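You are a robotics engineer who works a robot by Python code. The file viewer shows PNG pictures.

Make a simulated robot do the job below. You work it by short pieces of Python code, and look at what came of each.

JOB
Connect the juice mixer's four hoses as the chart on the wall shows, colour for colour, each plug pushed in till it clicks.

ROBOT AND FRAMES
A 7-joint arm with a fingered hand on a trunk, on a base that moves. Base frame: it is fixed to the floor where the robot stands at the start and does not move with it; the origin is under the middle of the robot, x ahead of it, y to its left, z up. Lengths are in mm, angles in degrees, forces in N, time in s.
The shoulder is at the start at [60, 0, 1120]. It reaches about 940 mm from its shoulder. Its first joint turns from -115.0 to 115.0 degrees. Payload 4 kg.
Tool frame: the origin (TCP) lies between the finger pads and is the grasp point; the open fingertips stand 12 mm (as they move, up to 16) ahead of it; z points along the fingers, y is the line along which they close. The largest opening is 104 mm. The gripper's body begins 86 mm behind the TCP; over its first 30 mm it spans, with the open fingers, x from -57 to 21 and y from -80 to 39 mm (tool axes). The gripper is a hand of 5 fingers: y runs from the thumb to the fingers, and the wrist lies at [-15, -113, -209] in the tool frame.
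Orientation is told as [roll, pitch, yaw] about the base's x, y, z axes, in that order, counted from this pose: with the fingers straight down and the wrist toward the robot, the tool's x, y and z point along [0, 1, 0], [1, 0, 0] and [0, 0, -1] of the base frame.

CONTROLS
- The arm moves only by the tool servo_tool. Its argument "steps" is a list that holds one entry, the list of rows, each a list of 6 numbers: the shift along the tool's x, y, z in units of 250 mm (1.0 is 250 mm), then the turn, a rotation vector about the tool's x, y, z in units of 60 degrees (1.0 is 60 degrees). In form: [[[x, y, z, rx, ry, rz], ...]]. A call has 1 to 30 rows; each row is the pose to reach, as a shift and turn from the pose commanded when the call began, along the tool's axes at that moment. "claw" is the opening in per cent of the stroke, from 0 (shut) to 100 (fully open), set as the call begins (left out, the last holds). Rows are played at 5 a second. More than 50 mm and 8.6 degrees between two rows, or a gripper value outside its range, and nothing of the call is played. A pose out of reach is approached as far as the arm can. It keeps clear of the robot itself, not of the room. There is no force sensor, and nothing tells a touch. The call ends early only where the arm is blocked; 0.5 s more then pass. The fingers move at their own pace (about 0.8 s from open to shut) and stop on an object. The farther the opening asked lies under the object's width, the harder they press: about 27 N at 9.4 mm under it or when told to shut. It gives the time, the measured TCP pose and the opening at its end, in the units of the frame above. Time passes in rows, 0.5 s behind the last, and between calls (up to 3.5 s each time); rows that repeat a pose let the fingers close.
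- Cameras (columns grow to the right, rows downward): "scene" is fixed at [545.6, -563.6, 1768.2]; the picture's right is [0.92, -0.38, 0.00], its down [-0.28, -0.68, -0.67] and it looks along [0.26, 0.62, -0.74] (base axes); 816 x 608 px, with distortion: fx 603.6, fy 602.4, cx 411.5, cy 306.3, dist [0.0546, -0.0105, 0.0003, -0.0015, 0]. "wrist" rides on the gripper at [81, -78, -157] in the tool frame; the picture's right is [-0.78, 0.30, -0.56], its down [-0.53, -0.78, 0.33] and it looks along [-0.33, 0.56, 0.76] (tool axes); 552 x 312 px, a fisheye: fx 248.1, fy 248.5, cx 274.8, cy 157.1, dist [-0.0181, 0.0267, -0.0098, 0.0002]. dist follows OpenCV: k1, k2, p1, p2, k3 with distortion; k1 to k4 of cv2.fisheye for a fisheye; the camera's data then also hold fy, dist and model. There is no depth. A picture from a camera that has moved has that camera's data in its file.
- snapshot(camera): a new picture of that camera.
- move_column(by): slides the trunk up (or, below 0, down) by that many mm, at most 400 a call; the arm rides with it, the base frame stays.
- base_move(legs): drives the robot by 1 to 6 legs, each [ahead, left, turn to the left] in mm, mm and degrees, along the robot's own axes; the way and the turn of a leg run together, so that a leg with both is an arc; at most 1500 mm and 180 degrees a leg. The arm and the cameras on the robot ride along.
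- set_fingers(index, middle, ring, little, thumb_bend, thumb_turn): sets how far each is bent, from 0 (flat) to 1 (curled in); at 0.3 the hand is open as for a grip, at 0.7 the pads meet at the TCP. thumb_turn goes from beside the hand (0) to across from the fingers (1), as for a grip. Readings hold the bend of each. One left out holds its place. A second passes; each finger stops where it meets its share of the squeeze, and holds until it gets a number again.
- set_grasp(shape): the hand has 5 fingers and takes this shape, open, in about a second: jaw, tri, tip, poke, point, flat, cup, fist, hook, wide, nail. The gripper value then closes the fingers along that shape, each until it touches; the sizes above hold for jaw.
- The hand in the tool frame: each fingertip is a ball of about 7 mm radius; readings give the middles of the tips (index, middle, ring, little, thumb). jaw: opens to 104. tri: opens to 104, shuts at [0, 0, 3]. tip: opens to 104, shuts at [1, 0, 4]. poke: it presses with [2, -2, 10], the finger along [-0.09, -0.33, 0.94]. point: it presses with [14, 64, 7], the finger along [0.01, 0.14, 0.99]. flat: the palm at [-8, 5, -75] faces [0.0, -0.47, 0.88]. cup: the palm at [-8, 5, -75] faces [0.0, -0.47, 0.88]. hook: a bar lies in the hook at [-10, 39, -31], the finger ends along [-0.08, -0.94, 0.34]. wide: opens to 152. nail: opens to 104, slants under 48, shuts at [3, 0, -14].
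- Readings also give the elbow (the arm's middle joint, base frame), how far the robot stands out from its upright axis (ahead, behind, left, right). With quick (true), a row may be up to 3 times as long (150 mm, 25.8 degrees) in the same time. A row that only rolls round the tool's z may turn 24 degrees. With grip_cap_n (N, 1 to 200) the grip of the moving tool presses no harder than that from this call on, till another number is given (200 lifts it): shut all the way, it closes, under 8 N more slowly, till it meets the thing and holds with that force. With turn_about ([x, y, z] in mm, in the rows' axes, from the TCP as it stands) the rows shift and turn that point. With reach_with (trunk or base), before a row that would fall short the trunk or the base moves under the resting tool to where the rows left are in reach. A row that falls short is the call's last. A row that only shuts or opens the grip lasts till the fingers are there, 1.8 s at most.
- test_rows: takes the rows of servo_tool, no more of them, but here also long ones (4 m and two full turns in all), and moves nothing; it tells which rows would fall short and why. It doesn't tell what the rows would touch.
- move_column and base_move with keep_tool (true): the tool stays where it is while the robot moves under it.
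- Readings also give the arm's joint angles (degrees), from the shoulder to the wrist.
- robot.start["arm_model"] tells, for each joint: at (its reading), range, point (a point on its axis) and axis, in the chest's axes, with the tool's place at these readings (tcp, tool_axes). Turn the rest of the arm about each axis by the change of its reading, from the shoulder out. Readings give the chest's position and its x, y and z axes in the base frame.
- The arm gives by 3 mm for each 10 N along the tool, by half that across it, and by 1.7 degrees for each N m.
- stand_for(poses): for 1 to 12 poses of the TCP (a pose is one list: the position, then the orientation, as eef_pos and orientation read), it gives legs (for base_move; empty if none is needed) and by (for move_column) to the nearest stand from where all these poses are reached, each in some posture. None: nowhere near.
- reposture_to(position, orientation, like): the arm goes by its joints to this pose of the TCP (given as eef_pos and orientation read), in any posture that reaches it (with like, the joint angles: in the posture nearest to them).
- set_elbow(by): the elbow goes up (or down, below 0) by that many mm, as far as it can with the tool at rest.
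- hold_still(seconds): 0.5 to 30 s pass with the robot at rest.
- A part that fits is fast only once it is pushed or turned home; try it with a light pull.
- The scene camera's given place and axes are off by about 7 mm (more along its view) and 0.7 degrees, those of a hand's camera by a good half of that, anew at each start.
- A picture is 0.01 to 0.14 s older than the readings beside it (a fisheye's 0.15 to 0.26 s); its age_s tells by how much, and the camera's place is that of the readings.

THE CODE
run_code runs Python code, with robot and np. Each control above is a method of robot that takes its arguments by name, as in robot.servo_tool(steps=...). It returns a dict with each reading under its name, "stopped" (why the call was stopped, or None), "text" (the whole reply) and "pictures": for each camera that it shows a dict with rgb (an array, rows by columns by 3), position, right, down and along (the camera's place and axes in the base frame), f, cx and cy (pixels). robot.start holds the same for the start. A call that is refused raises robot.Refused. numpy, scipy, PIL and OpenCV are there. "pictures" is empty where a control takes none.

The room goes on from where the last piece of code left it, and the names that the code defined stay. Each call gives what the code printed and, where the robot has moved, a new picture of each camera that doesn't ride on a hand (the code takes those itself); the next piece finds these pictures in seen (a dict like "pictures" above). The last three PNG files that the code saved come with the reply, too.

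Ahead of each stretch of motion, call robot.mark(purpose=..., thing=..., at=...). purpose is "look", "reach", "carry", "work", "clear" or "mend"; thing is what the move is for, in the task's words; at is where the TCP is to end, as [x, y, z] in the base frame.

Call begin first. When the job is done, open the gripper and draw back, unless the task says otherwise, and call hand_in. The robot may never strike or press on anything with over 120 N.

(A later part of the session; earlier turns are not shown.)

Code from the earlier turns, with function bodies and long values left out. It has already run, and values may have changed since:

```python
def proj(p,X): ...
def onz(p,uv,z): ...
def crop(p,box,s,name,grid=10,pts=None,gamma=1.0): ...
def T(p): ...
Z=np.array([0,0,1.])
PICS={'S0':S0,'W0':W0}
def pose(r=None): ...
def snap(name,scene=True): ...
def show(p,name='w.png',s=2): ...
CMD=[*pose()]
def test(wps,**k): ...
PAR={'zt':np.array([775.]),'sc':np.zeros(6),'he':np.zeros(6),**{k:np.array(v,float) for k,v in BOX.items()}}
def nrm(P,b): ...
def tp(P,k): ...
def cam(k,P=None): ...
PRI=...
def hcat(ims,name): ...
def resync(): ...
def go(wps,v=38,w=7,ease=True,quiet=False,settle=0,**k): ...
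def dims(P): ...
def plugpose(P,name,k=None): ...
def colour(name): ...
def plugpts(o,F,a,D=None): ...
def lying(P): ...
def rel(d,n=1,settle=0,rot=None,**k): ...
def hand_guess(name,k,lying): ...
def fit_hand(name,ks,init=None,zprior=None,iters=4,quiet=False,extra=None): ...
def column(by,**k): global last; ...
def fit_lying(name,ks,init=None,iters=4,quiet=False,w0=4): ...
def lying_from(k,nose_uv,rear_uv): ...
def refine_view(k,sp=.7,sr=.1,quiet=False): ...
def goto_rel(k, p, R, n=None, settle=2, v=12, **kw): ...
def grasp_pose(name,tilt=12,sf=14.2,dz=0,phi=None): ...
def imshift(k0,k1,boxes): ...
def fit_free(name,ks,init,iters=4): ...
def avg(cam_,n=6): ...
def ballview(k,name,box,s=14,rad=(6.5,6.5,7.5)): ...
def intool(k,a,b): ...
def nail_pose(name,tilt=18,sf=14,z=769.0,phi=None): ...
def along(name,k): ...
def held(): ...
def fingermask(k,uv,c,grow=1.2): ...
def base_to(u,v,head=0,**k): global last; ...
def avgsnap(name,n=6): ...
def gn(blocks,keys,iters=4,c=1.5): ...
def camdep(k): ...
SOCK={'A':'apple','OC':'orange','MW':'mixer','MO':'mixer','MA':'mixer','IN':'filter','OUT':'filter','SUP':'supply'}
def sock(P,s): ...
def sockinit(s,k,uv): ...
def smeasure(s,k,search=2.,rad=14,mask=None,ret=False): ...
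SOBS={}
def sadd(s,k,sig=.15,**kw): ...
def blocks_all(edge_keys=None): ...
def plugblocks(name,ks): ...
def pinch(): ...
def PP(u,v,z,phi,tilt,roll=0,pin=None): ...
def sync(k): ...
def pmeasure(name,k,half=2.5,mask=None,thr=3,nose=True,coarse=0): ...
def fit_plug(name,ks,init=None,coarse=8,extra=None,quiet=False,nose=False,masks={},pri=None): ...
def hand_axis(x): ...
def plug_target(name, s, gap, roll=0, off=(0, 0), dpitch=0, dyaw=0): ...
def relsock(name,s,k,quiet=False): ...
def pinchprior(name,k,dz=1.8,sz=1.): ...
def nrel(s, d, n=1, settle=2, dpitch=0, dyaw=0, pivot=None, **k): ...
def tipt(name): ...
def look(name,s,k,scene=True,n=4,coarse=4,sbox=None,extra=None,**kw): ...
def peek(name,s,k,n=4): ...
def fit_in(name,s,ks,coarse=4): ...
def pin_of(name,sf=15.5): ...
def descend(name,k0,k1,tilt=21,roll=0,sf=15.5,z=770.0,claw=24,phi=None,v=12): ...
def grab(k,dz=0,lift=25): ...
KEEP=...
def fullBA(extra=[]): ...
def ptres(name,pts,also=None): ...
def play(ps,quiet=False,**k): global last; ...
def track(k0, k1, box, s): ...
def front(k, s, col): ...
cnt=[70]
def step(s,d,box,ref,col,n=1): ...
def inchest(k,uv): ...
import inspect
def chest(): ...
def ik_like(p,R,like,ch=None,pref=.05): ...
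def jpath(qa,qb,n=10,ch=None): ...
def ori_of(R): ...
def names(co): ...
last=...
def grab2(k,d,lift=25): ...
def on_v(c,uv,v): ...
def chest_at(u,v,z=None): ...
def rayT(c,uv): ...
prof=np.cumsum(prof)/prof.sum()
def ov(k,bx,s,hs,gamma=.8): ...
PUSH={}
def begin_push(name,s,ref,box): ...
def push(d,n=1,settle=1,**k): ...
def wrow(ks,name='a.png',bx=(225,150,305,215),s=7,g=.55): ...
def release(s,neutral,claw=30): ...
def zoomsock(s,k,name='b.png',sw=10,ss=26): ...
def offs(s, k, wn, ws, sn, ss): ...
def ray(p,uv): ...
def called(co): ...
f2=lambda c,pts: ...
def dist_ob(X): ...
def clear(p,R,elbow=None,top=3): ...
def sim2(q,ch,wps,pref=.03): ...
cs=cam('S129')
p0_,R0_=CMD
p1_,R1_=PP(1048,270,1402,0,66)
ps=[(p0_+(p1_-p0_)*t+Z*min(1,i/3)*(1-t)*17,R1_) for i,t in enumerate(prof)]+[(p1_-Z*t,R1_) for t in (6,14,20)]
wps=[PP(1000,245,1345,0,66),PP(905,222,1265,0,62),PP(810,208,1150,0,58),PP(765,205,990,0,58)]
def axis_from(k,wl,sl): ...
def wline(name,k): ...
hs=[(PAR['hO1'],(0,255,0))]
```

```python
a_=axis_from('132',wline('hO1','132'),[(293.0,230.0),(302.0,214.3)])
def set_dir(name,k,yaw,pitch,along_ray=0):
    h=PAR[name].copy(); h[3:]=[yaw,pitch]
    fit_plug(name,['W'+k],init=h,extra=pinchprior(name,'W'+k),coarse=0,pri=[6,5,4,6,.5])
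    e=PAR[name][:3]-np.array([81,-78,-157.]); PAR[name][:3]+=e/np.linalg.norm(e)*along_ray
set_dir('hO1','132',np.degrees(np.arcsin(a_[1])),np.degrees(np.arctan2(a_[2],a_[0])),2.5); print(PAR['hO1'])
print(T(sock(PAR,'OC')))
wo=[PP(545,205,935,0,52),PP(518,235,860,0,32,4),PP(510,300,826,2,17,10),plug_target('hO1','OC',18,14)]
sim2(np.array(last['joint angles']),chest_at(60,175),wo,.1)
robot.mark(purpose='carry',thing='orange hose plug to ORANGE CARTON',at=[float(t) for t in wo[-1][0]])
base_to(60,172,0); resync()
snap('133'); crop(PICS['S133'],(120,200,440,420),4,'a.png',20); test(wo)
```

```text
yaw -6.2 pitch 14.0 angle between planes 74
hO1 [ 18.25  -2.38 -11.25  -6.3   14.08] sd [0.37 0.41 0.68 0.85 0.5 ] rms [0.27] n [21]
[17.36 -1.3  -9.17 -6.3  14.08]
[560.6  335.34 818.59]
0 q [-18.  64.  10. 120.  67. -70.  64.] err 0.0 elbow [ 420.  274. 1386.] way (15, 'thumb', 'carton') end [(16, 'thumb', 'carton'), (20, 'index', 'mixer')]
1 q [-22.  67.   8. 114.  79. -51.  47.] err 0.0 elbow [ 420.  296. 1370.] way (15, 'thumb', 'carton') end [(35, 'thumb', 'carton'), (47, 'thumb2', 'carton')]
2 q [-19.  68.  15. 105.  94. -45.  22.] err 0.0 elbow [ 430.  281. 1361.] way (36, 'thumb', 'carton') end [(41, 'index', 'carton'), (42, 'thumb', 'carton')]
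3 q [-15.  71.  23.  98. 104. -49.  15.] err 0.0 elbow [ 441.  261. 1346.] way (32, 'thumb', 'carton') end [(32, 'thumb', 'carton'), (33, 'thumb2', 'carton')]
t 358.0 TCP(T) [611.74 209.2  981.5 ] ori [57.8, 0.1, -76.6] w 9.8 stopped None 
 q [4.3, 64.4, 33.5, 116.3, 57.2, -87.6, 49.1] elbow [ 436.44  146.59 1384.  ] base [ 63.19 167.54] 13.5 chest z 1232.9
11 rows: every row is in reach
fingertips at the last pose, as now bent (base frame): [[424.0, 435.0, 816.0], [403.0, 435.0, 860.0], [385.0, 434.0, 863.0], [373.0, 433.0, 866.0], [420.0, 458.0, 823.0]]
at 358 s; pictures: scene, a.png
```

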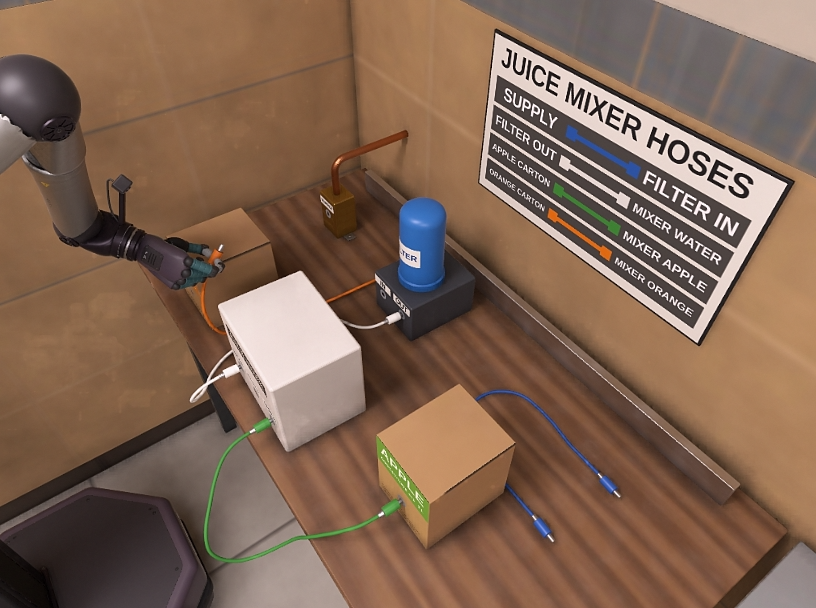

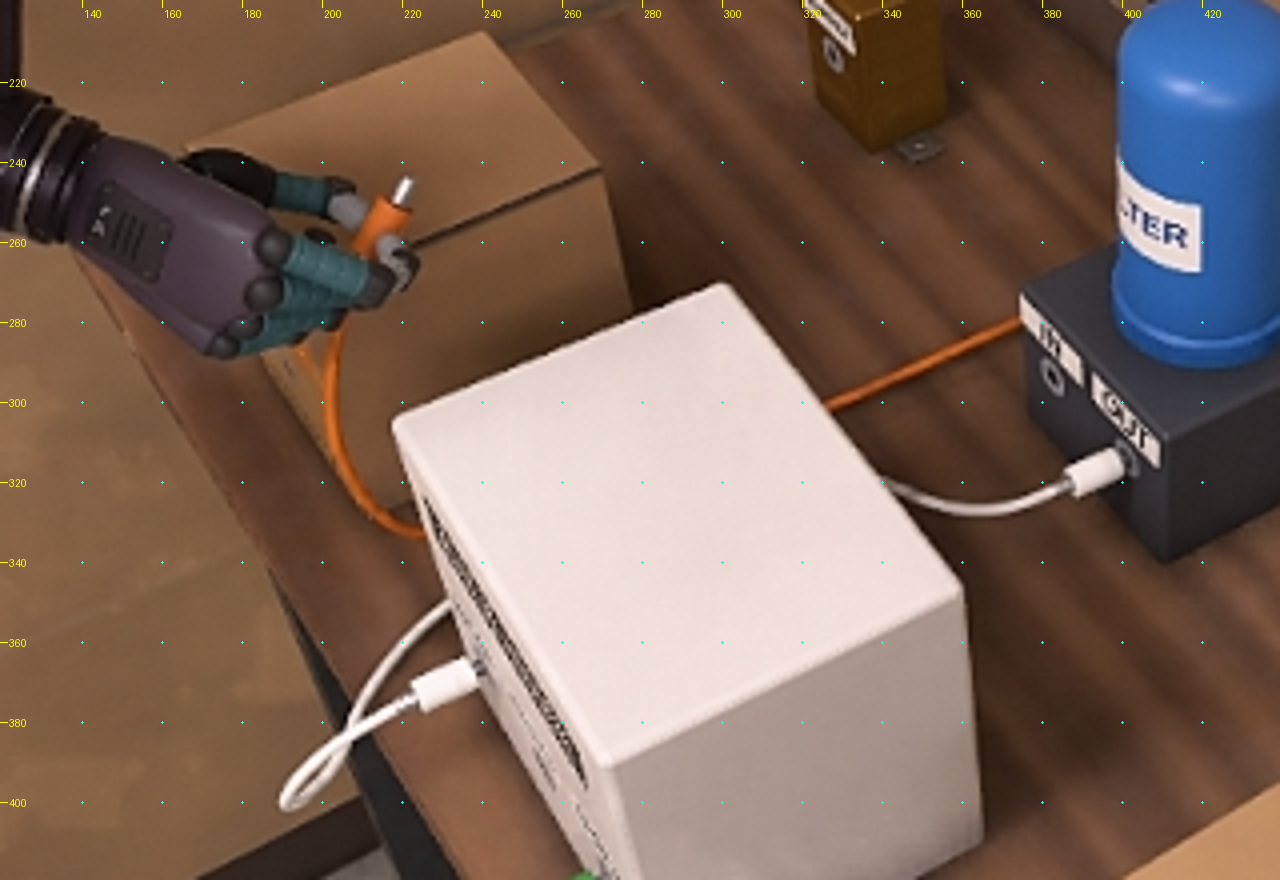

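```python
refine_view('W133'); sync('W133')
go(wo,v=20,w=4.5,settle=2)
o=peek('hO1','OC','134',6); show(PICS['W134'],'w.png',2)
crop(PICS['S134'],(100,200,440,420),4,'b.png',20)
```

```text
W133 d [-2.08  0.99  0.4   0.16 -0.22  0.12] 116 0.16
t 363.6 TCP(T) [517.3  337.48 806.  ] ori [12.2, 13.8, -83.0] w 9.7 stopped None 
 q [2.3, 82.7, 45.5, 97.5, 85.7, -70.0, 16.8] elbow [ 469.31  154.72 1276.2 ] base [ 62.17 170.14] 13.3 chest z 1231.5
 err(T) [ 3.38 -1.01  0.07] rot [-0.08  0.32 -0.18] tips [2.4, 11.5, -14.0] [2.1, -12.4, -15.5]
nose tip rel. socket: depth -14.3 left -1.4 up 0.1 | yaw -0.2 pitch -0.3
at 366 s; pictures: scene, a.png, w.png, b.png
```

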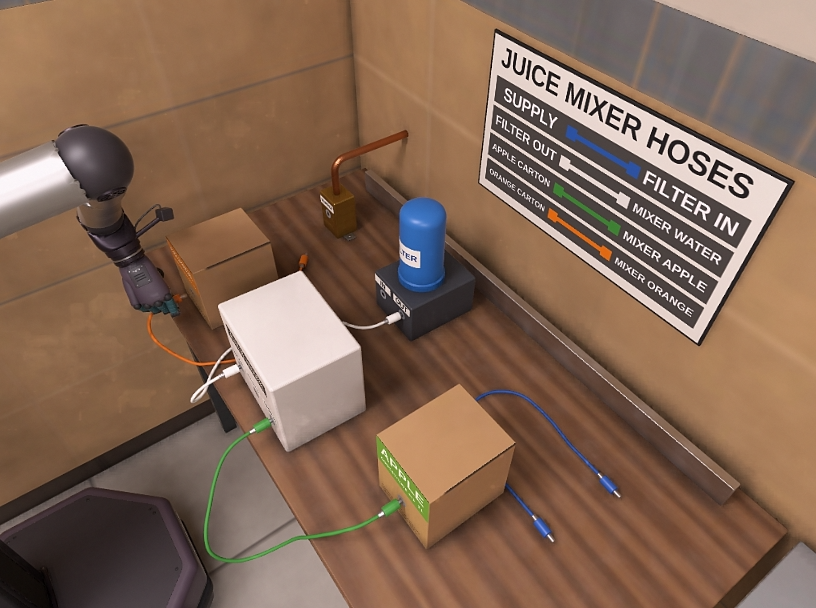

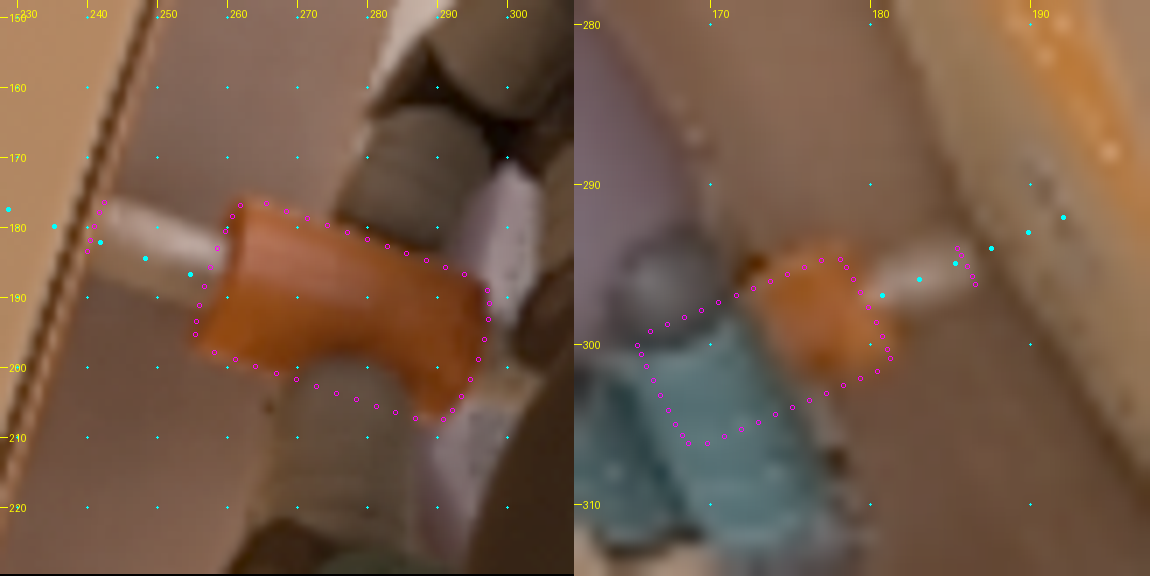

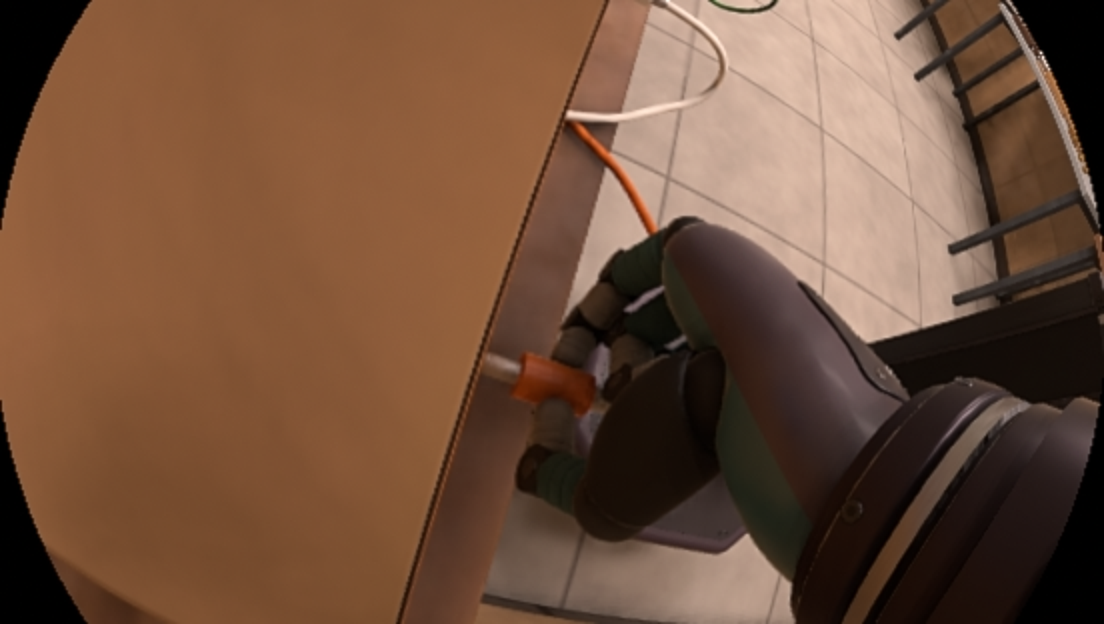

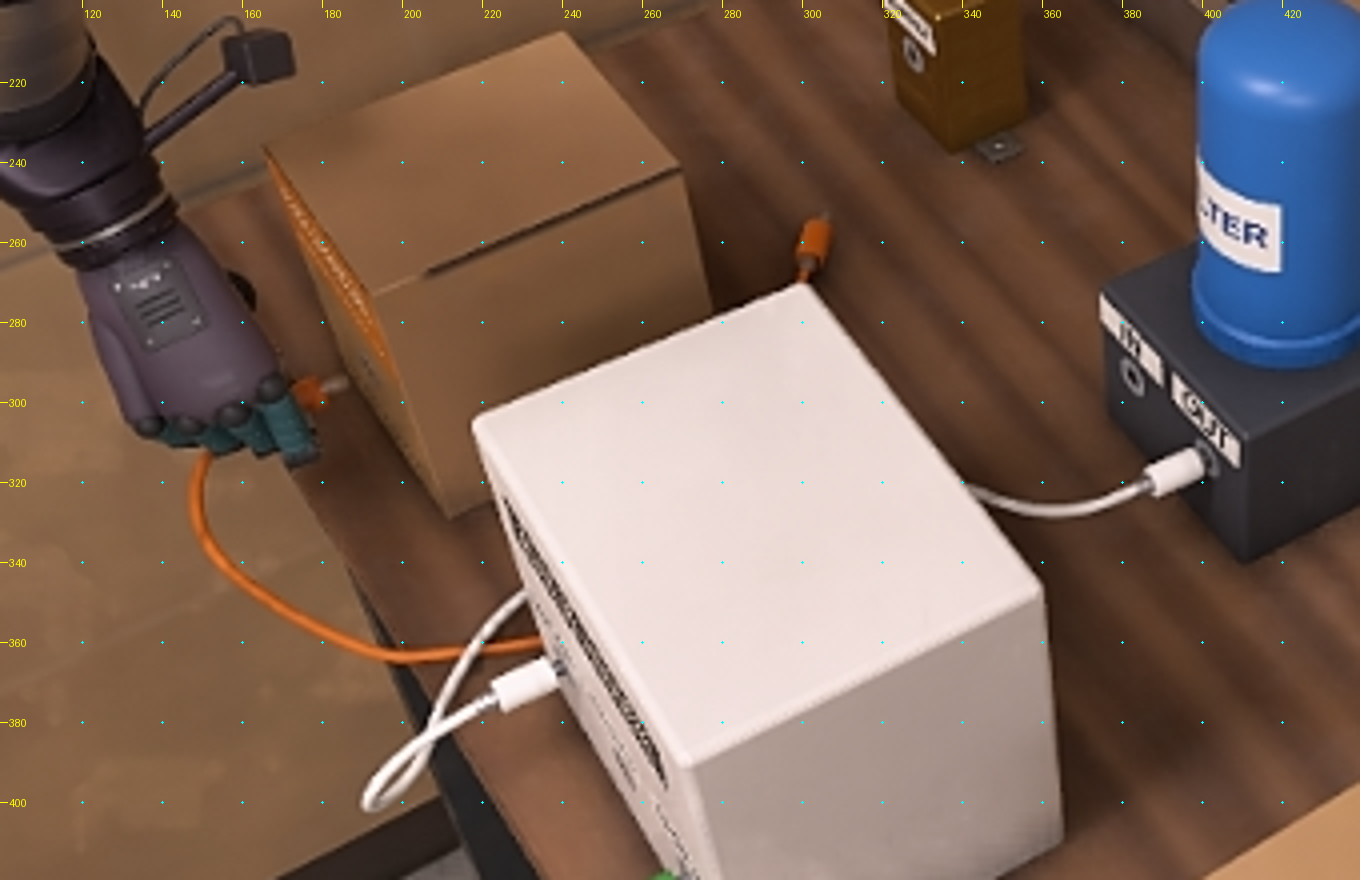

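```python
crop(PICS['S134'],(285,245,325,280),18,'a.png',5,gamma=.7)
ini=lying_from('S134',(306.3,252.5),(301.3,264.5)); fit_plug('O2',['S134'],init=ini,coarse=3)
c2=pin_of('O2',15.5); print(c2)
for phi in (30,40,50,60):
    for tl in (-15,-8,0,8,15):
        print(phi,tl,[clear(*PP(c2[0],c2[1],769,phi,tl,ro),top=1)[0] for ro in (0,7)])
```

```text
O2 [829.76 343.43 771.45  49.24  -0.02] sd [0.88 1.11 0.4  2.1  0.99] rms [0.29] n [26]
[819.64 331.69 771.45]
30 -15 [(30, 'tube1', 'carton'), (39, 'camera', 'supply')]
30 -8 [(12, 'tube1', 'carton'), (22, 'tube1', 'carton')]
30 0 [(-7, 'tube1', 'carton'), (3, 'tube1', 'carton')]
30 8 [(-26, 'tube1', 'carton'), (-16, 'tube1', 'carton')]
30 15 [(-42, 'tube1', 'carton'), (-33, 'tube1', 'carton')]
40 -15 [(14, 'tube1', 'carton'), (27, 'tube1', 'carton')]
40 -8 [(-1, 'tube1', 'carton'), (12, 'tube1', 'carton')]
40 0 [(-18, 'tube1', 'carton'), (-4, 'tube1', 'carton')]
40 8 [(-35, 'tube1', 'carton'), (-22, 'tube1', 'carton')]
40 15 [(-49, 'tube1', 'carton'), (-37, 'tube1', 'carton')]
50 -15 [(0, 'tube1', 'carton'), (15, 'tube1', 'carton')]
50 -8 [(-12, 'tube1', 'carton'), (4, 'tube1', 'carton')]
50 0 [(-27, 'tube1', 'carton'), (-10, 'tube1', 'carton')]
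50 8 [(-41, 'tube1', 'carton'), (-25, 'tube1', 'carton')]
50 15 [(-50, 'tube1', 'carton'), (-38, 'tube1', 'carton')]
60 -15 [(-12, 'tube1', 'carton'), (5, 'tube1', 'carton')]
60 -8 [(-22, 'tube1', 'carton'), (-4, 'tube1', 'carton')]
60 0 [(-33, 'tube1', 'carton'), (-15, 'tube1', 'carton')]
60 8 [(-44, 'tube1', 'carton'), (-27, 'tube1', 'carton')]
60 15 [(-50, 'tube1', 'carton'), (-37, 'tube1', 'carton')]
at 366 s; pictures: a.png
```

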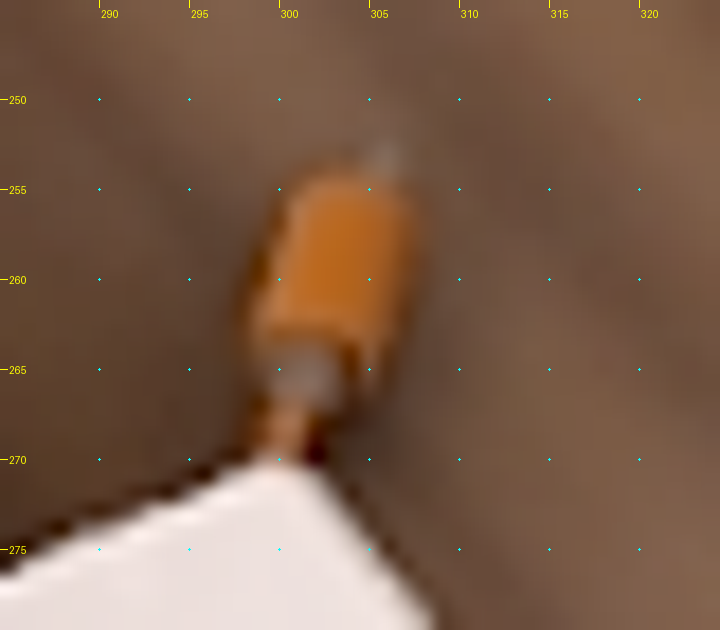

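```python
print(SOCK, {k:np.round(v,2) for k,v in PAR.items() if not k.startswith(('W','S','h','G','B','O')) or k in ('OC','SUP','OUT')}.keys())
print([ (o[0],o[1],np.round(o[2],2)) for o in SOBS if o[0]=='OC'] if isinstance(SOBS,list) else {k:v for k,v in SOBS.items() if 'OC' in k})
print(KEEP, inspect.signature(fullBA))
print(sorted(names(fullBA.__code__)), sorted(names(refine_view.__code__)), sorted(names(sock.__code__)))
refine_view('W134')
zoomsock('OC','134')
hcat([crop(PICS['W99'],(222,240,252,276),16,None,5),crop(PICS['S86'],(180,278,204,306),20,None,5),crop(PICS['S121'],(180,278,204,306),20,None,5)],'a.png')
```

```text
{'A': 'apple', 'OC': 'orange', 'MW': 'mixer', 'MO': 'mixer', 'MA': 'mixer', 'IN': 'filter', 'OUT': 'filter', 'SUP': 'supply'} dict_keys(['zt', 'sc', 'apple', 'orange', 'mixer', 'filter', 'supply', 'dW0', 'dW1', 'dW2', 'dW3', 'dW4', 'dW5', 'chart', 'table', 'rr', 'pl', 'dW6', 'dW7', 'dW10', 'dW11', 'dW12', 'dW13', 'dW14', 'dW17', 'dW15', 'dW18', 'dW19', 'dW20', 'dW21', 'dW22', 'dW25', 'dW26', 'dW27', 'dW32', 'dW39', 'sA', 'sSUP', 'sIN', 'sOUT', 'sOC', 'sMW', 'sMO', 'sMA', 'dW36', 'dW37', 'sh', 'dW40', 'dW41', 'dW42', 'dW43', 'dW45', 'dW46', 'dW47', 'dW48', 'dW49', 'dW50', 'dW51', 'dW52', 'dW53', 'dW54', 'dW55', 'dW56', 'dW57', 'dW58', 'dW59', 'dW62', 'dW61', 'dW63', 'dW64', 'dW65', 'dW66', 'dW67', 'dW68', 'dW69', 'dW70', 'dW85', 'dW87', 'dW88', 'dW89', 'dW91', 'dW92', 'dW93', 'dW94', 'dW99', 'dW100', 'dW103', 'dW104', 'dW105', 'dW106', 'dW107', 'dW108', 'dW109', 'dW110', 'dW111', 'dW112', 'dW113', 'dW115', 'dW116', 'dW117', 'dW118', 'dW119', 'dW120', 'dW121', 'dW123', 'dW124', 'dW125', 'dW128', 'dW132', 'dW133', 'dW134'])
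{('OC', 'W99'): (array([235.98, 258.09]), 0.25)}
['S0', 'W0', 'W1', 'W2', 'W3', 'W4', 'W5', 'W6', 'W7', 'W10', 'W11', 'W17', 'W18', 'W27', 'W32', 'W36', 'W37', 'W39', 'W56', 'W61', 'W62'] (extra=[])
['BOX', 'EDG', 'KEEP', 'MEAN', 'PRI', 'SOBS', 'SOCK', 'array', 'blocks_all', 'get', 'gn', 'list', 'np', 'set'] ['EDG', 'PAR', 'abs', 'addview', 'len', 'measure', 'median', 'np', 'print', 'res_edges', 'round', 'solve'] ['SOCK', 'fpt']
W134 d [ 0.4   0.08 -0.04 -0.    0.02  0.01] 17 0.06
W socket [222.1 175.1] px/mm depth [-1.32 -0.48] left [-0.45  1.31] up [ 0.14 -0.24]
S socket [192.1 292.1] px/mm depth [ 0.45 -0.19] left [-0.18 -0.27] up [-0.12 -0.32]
at 366 s; pictures: b.png, a.png
```

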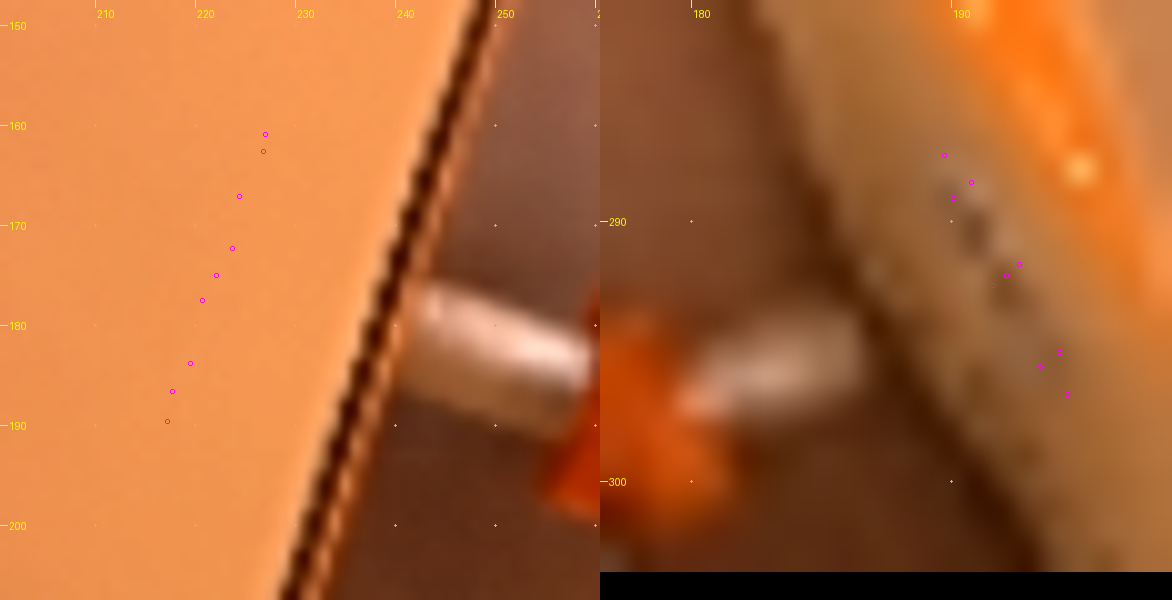

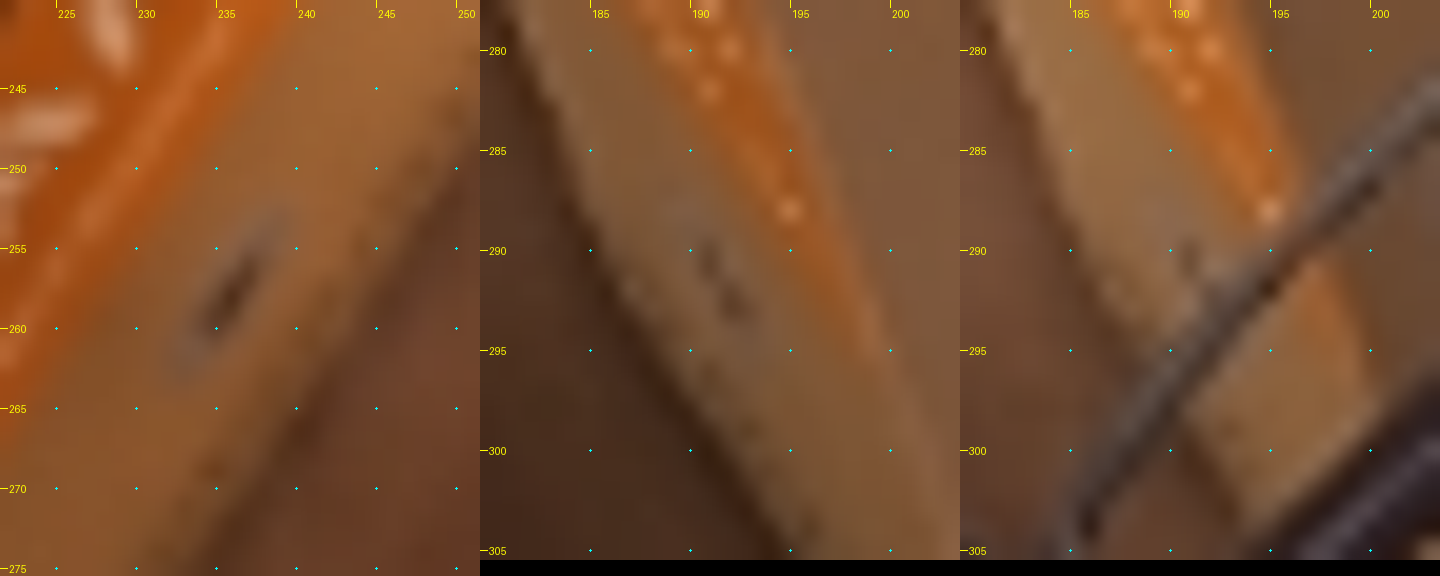

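```python
import copy, time
PAR_bak=copy.deepcopy(PAR)
print(PAR['sOC'],PRI['sOC'],PAR['orange'],{s:np.round(PAR['s'+s],1) for s in SOCK})
print(list(SOBS.keys()))
SOBS[('OC','S86')]=(np.array([191.5,291.5]),.3)
for k in ['W91','W99','W100','W115','W116','W123','W133','W134','W106']:
    if k not in KEEP: KEEP.append(k)
t0=time.time(); out=fullBA(); print(time.time()-t0)
for s in SOCK: print(s,np.round(T(sock(PAR_bak,s)),1),np.round(T(sock(PAR,s)),1))
print(PAR['he'],PAR_bak['he'],PAR['dW134'],PAR['dW99'])
try: print({k:np.round(out[k],2) for k in ('sOC','orange','dW134')})
except Exception as e: print(repr(e))
relsock('hO1','OC','W134')
print(proj(cam('W99'),sock(PAR,'OC')),proj(cam('S134'),sock(PAR,'OC')))
```

```text
[ 0.   55.34  0.  ] [20, 20, 0.5] [560.6  335.34   0.4  168.64 138.76 165.74] {'A': array([-0.1, 55.7, -0.5]), 'OC': array([ 0. , 55.3,  0. ]), 'MW': array([72.2, 55.1, -0.2]), 'MO': array([ 0. , 55.2, -0.1]), 'MA': array([-72.1,  55.4,  -0. ]), 'IN': array([36.5, 55.5, -0.2]), 'OUT': array([-35.8,  55.3,  -0.3]), 'SUP': array([ 0.1, 55.2, -0.3])}
[('A', 'S0'), ('A', 'W0'), ('A', 'W1'), ('A', 'W37'), ('A', 'W39'), ('SUP', 'S0'), ('SUP', 'W2'), ('SUP', 'W3'), ('IN', 'S0'), ('IN', 'W1'), ('OUT', 'S0'), ('OUT', 'W1'), ('MW', 'W0'), ('MO', 'W0'), ('MA', 'W0'), ('MA', 'W62'), ('MO', 'W62'), ('MW', 'W62'), ('SUP', 'W91'), ('OC', 'W99'), ('IN', 'W99'), ('OUT', 'W99'), ('SUP', 'W99'), ('MW', 'W100'), ('IN', 'W115'), ('SUP', 'W115')]
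6.0364906787872314
A [ 654.9 -315.8  818.9] [ 654.9 -315.6  819.1]
OC [560.6 335.3 818.6] [559.5 335.9 819.6]
MW [558.3  90.1 818.4] [558.3  90.1 818.9]
MO [555.6  17.9 818.5] [555.4  17.9 819.2]
MA [552.9 -54.2 818.6] [552.6 -54.2 819.3]
IN [893.6  94.1 818.7] [892.9  93.3 819.7]
OUT [892.1  21.8 818.6] [891.4  21.3 819.5]
SUP [937.7 404.3 818.5] [936.9 403.7 819.6]
[-0.74 -2.52 -1.78  0.08 -0.12  0.37] [-0.55 -2.51 -1.75  0.08 -0.17  0.33] [ 0.17  0.04 -0.02 -0.    0.01 -0.  ] [ 0.45  0.44  0.01  0.05 -0.02 -0.02]
{'sOC': array([0.36, 0.93, 0.35]), 'orange': array([0.31, 0.28, 0.08, 0.29, 0.24, 0.78]), 'dW134': array([0.41, 0.69, 0.7 , 0.1 , 0.1 , 0.08])}
nose tip rel. socket: depth -13.4 left -1.9 up -0.9 | yaw -0.2 pitch -0.3
[235.52 258.  ] [191.57 291.89]
at 366 s; pictures: none, as the robot has not moved
```

```python
robot.mark(purpose='work',thing='orange hose plug into ORANGE CARTON',at=[float(t) for t in plug_target('hO1','OC',-8,14)[0]])
cnt[0]=134
begin_push('hO1','OC','134',(125,262,170,310))
r1=push([10.5,2.0,1.0],3,settle=2)
zoomsock('OC',r1[0]); relsock('hO1','OC','W'+r1[0])
```

```text
135 cmd 10.5 | scene 9.8 (side 1.4) | wrist 9.5 (l 1.0 u 0.5) | reading 8.2 (l 0.1 u 1.5) tips [4.0, 10.6, -14.0] [1.9, -13.9, -16.2] w 9.6 None
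W socket [235.8 179.1] px/mm depth [-1.31 -0.47] left [-0.43  1.31] up [ 0.21 -0.21]
S socket [191.6 291.9] px/mm depth [ 0.45 -0.19] left [-0.18 -0.27] up [-0.12 -0.32]
nose tip rel. socket: depth -4.0 left -0.9 up -0.4 | yaw 0.1 pitch -0.4
at 369 s; pictures: scene, b.png
```

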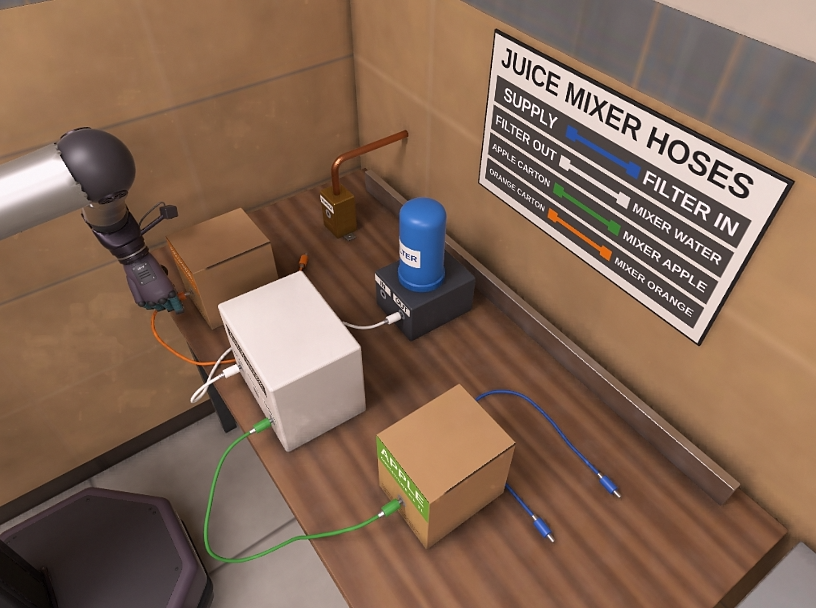

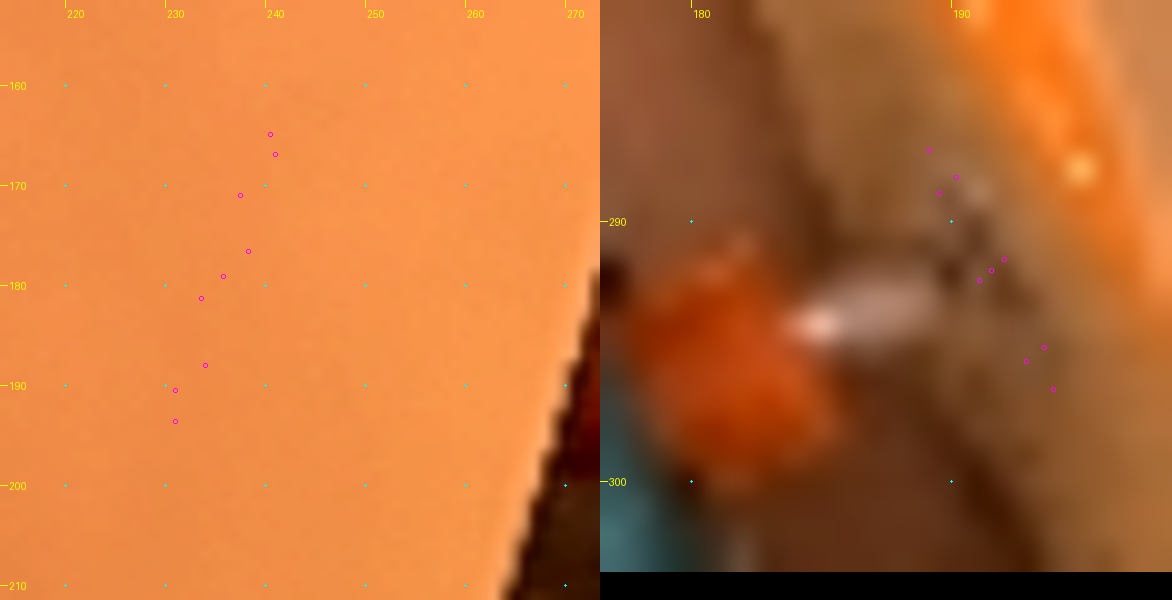

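```python
def push2(ds,settle=1):
    s=PUSH['s']; nn=nrm(PAR,SOCK[s]); ll=np.cross(Z,nn); p,R=CMD
    ps=[(p+nn*d[0]+ll*d[1]+Z*d[2],R) for d in ds]; ps+=[ps[-1]]*settle
    play(ps,quiet=True); cnt[0]+=1; kk=str(cnt[0]); avgsnap(kk,4)
    refine_view('W'+kk,quiet=True); o=relsock(PUSH['name'],s,'W'+kk,quiet=True)-PUSH['d0']
    cm=(CMD[0]-PUSH['c0'])@nn; h=track('S'+PUSH['ref'],'S'+kk,PUSH['box'],s) if cm<24 else (np.nan,np.nan); rd=pose()[0]-PUSH['p0']
    print(kk,'cmd %.1f | scene %.1f (side %.1f) | wrist %.1f (l %.1f u %.1f) | reading %.1f (l %.1f u %.1f)'%(cm,h[0],h[1],*o[:3],rd@nn,rd@ll,rd[2]),'tips',last['fingertips'][0],last['fingertips'][4],'w',last['gripper_width'],last['stopped'])
    return kk,cm,h[0],o[0]
r2=push2([(1.5,1.1,.6),(4.5,1.1,.6),(9,1.1,.6)])
hcat([crop(PICS['S'+k],(170,280,200,310),18,None,10,gamma=.8) for k in ('135',r2[0])],'b.png')
print(np.round(track('S135','S'+r2[0],(177,290,187,301),'OC'),1))
```

```text
136 cmd 19.5 | scene 18.1 (side 2.0) | wrist 15.6 (l 1.6 u 0.5) | reading 16.2 (l 0.8 u 0.5) tips [4.0, 10.6, -14.0] [3.1, -13.8, -14.5] w 9.6 None
[ 6.8 -0.4]
at 370 s; pictures: scene, b.png
```

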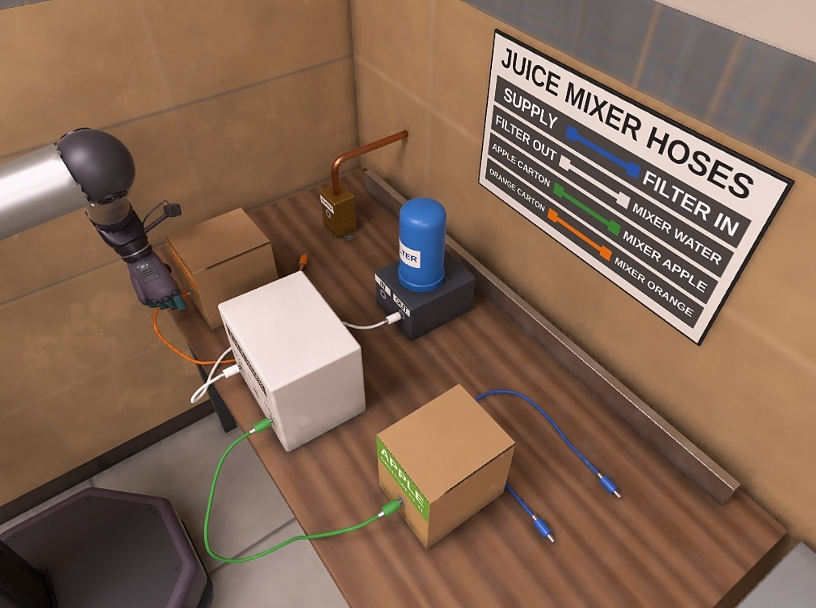

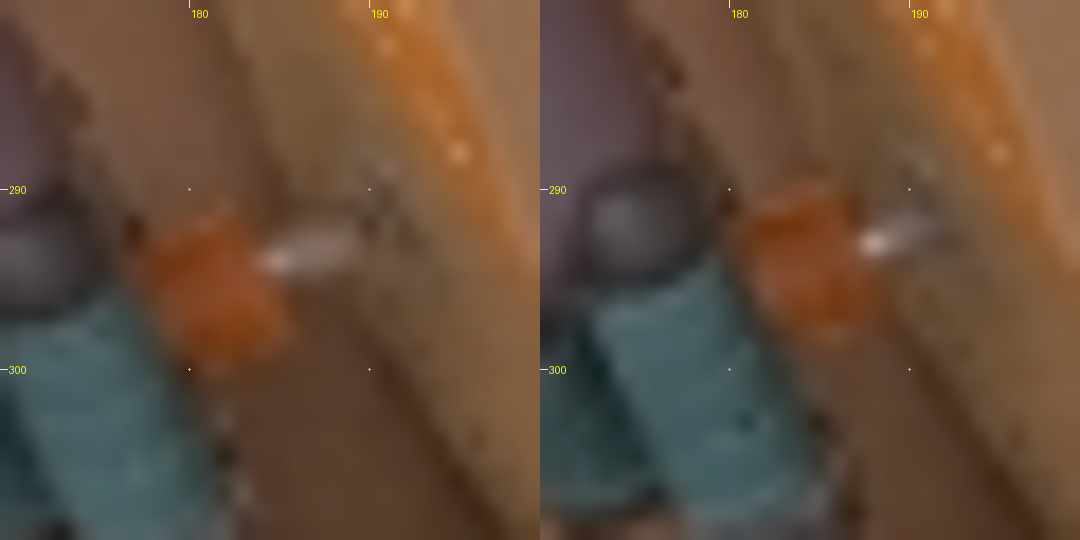

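```python
r3=push2([(3.5,-.2,0),(7,-.4,0)])
hcat([crop(PICS['S'+k],(170,280,200,310),18,None,10,gamma=.8) for k in ('135','136',r3[0])],'b.png')
print(np.round(track('S135','S'+r3[0],(177,290,187,301),'OC'),1))
```

```text
137 cmd 26.5 | scene nan (side nan) | wrist 22.3 (l 1.3 u -0.8) | reading 22.6 (l 0.9 u -1.1) tips [4.0, 10.6, -14.0] [1.9, -12.2, -14.4] w 10.0 None
[11.6 -0.8]
at 371 s; pictures: scene, b.png
```

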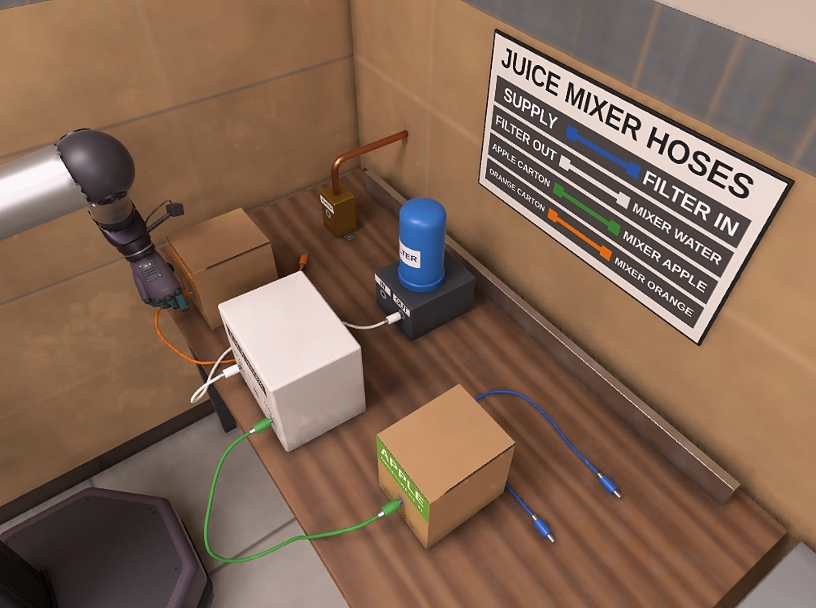

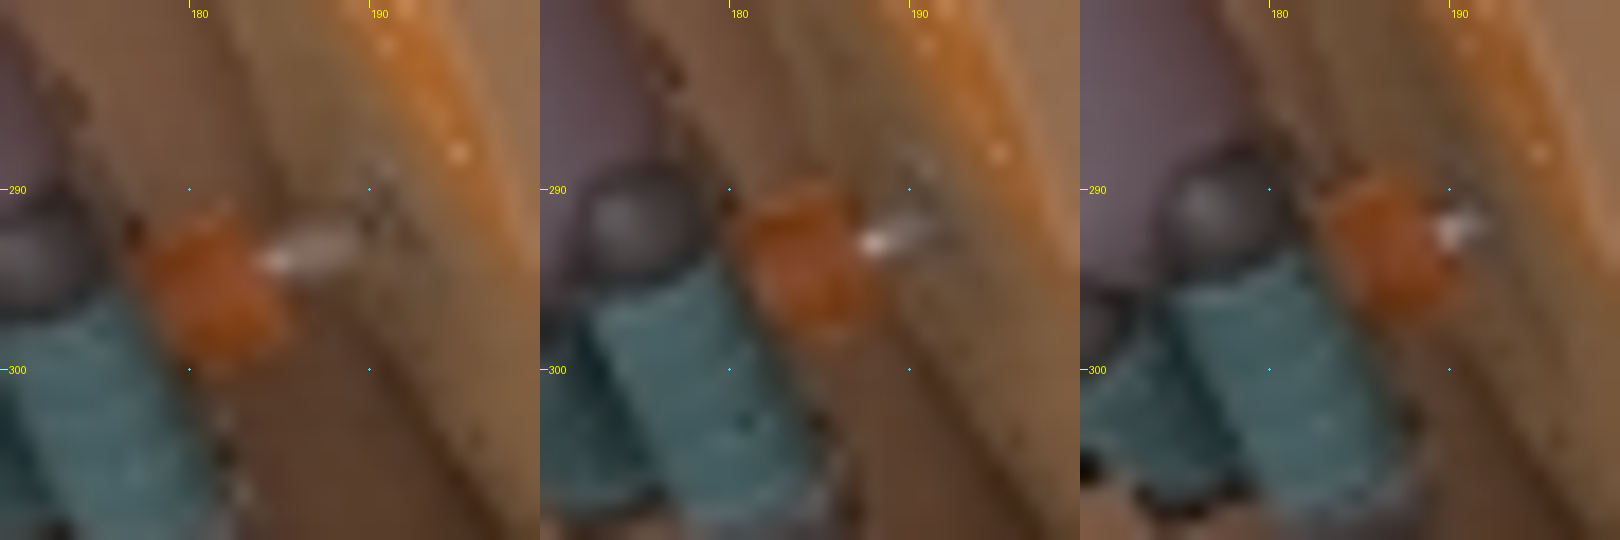

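```python
r4=push2([(3.8,0,0)])
hcat([crop(PICS['S'+k],(170,280,200,310),18,None,10,gamma=.8) for k in ('137',r4[0])],'b.png')
print(np.round(track('S137','S'+r4[0],(185,288,192,298),'OC'),1),np.round(track('S137','S'+r4[0],(140,262,175,300),'OC'),1))
```

```text
138 cmd 30.3 | scene nan (side nan) | wrist 22.3 (l 2.8 u -1.8) | reading 22.5 (l 1.3 u -2.5) tips [3.6, 11.5, -13.7] [2.0, -12.9, -15.7] w 9.8 None
[0.3 0.1] [ 1.3 -0.3]
at 371 s; pictures: scene, b.png
```

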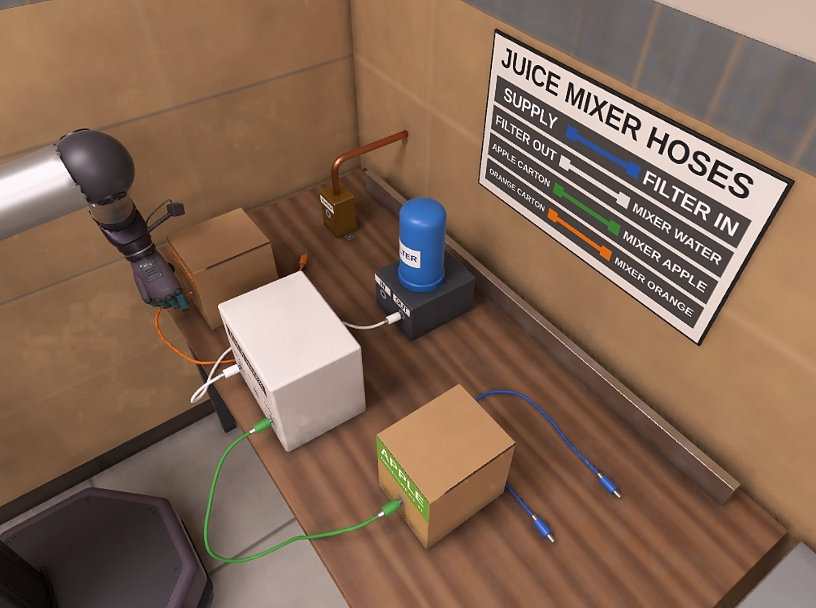

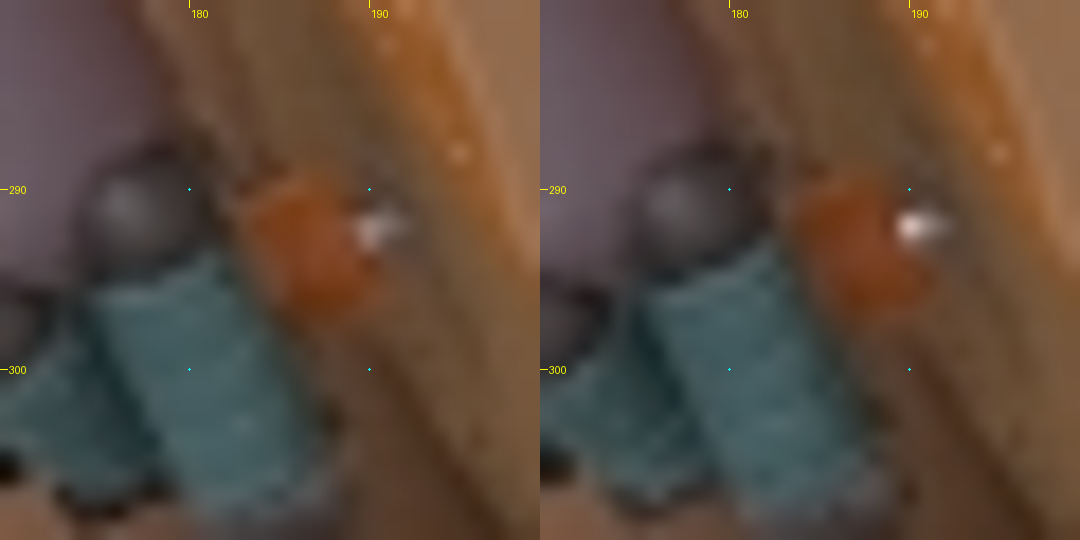

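```python
r5=push2([(-4,0,0),(-8,0,0),(-11,0,0)])
hcat([crop(PICS['S'+k],(170,280,200,310),18,None,10,gamma=.8) for k in ('138',r5[0])],'b.png')
print(np.round(track('S138','S'+r5[0],(185,288,192,298),'OC'),1),np.round(track('S138','S'+r5[0],(140,262,175,300),'OC'),1))
```

```text
139 cmd 19.3 | scene 23.0 (side 1.0) | wrist 22.0 (l 2.1 u -0.5) | reading 21.2 (l 2.8 u -0.3) tips [3.8, 10.7, -13.5] [4.5, -12.0, -16.2] w 9.8 None
[0. 0.] [-2.  -0.2]
at 372 s; pictures: scene, b.png
```

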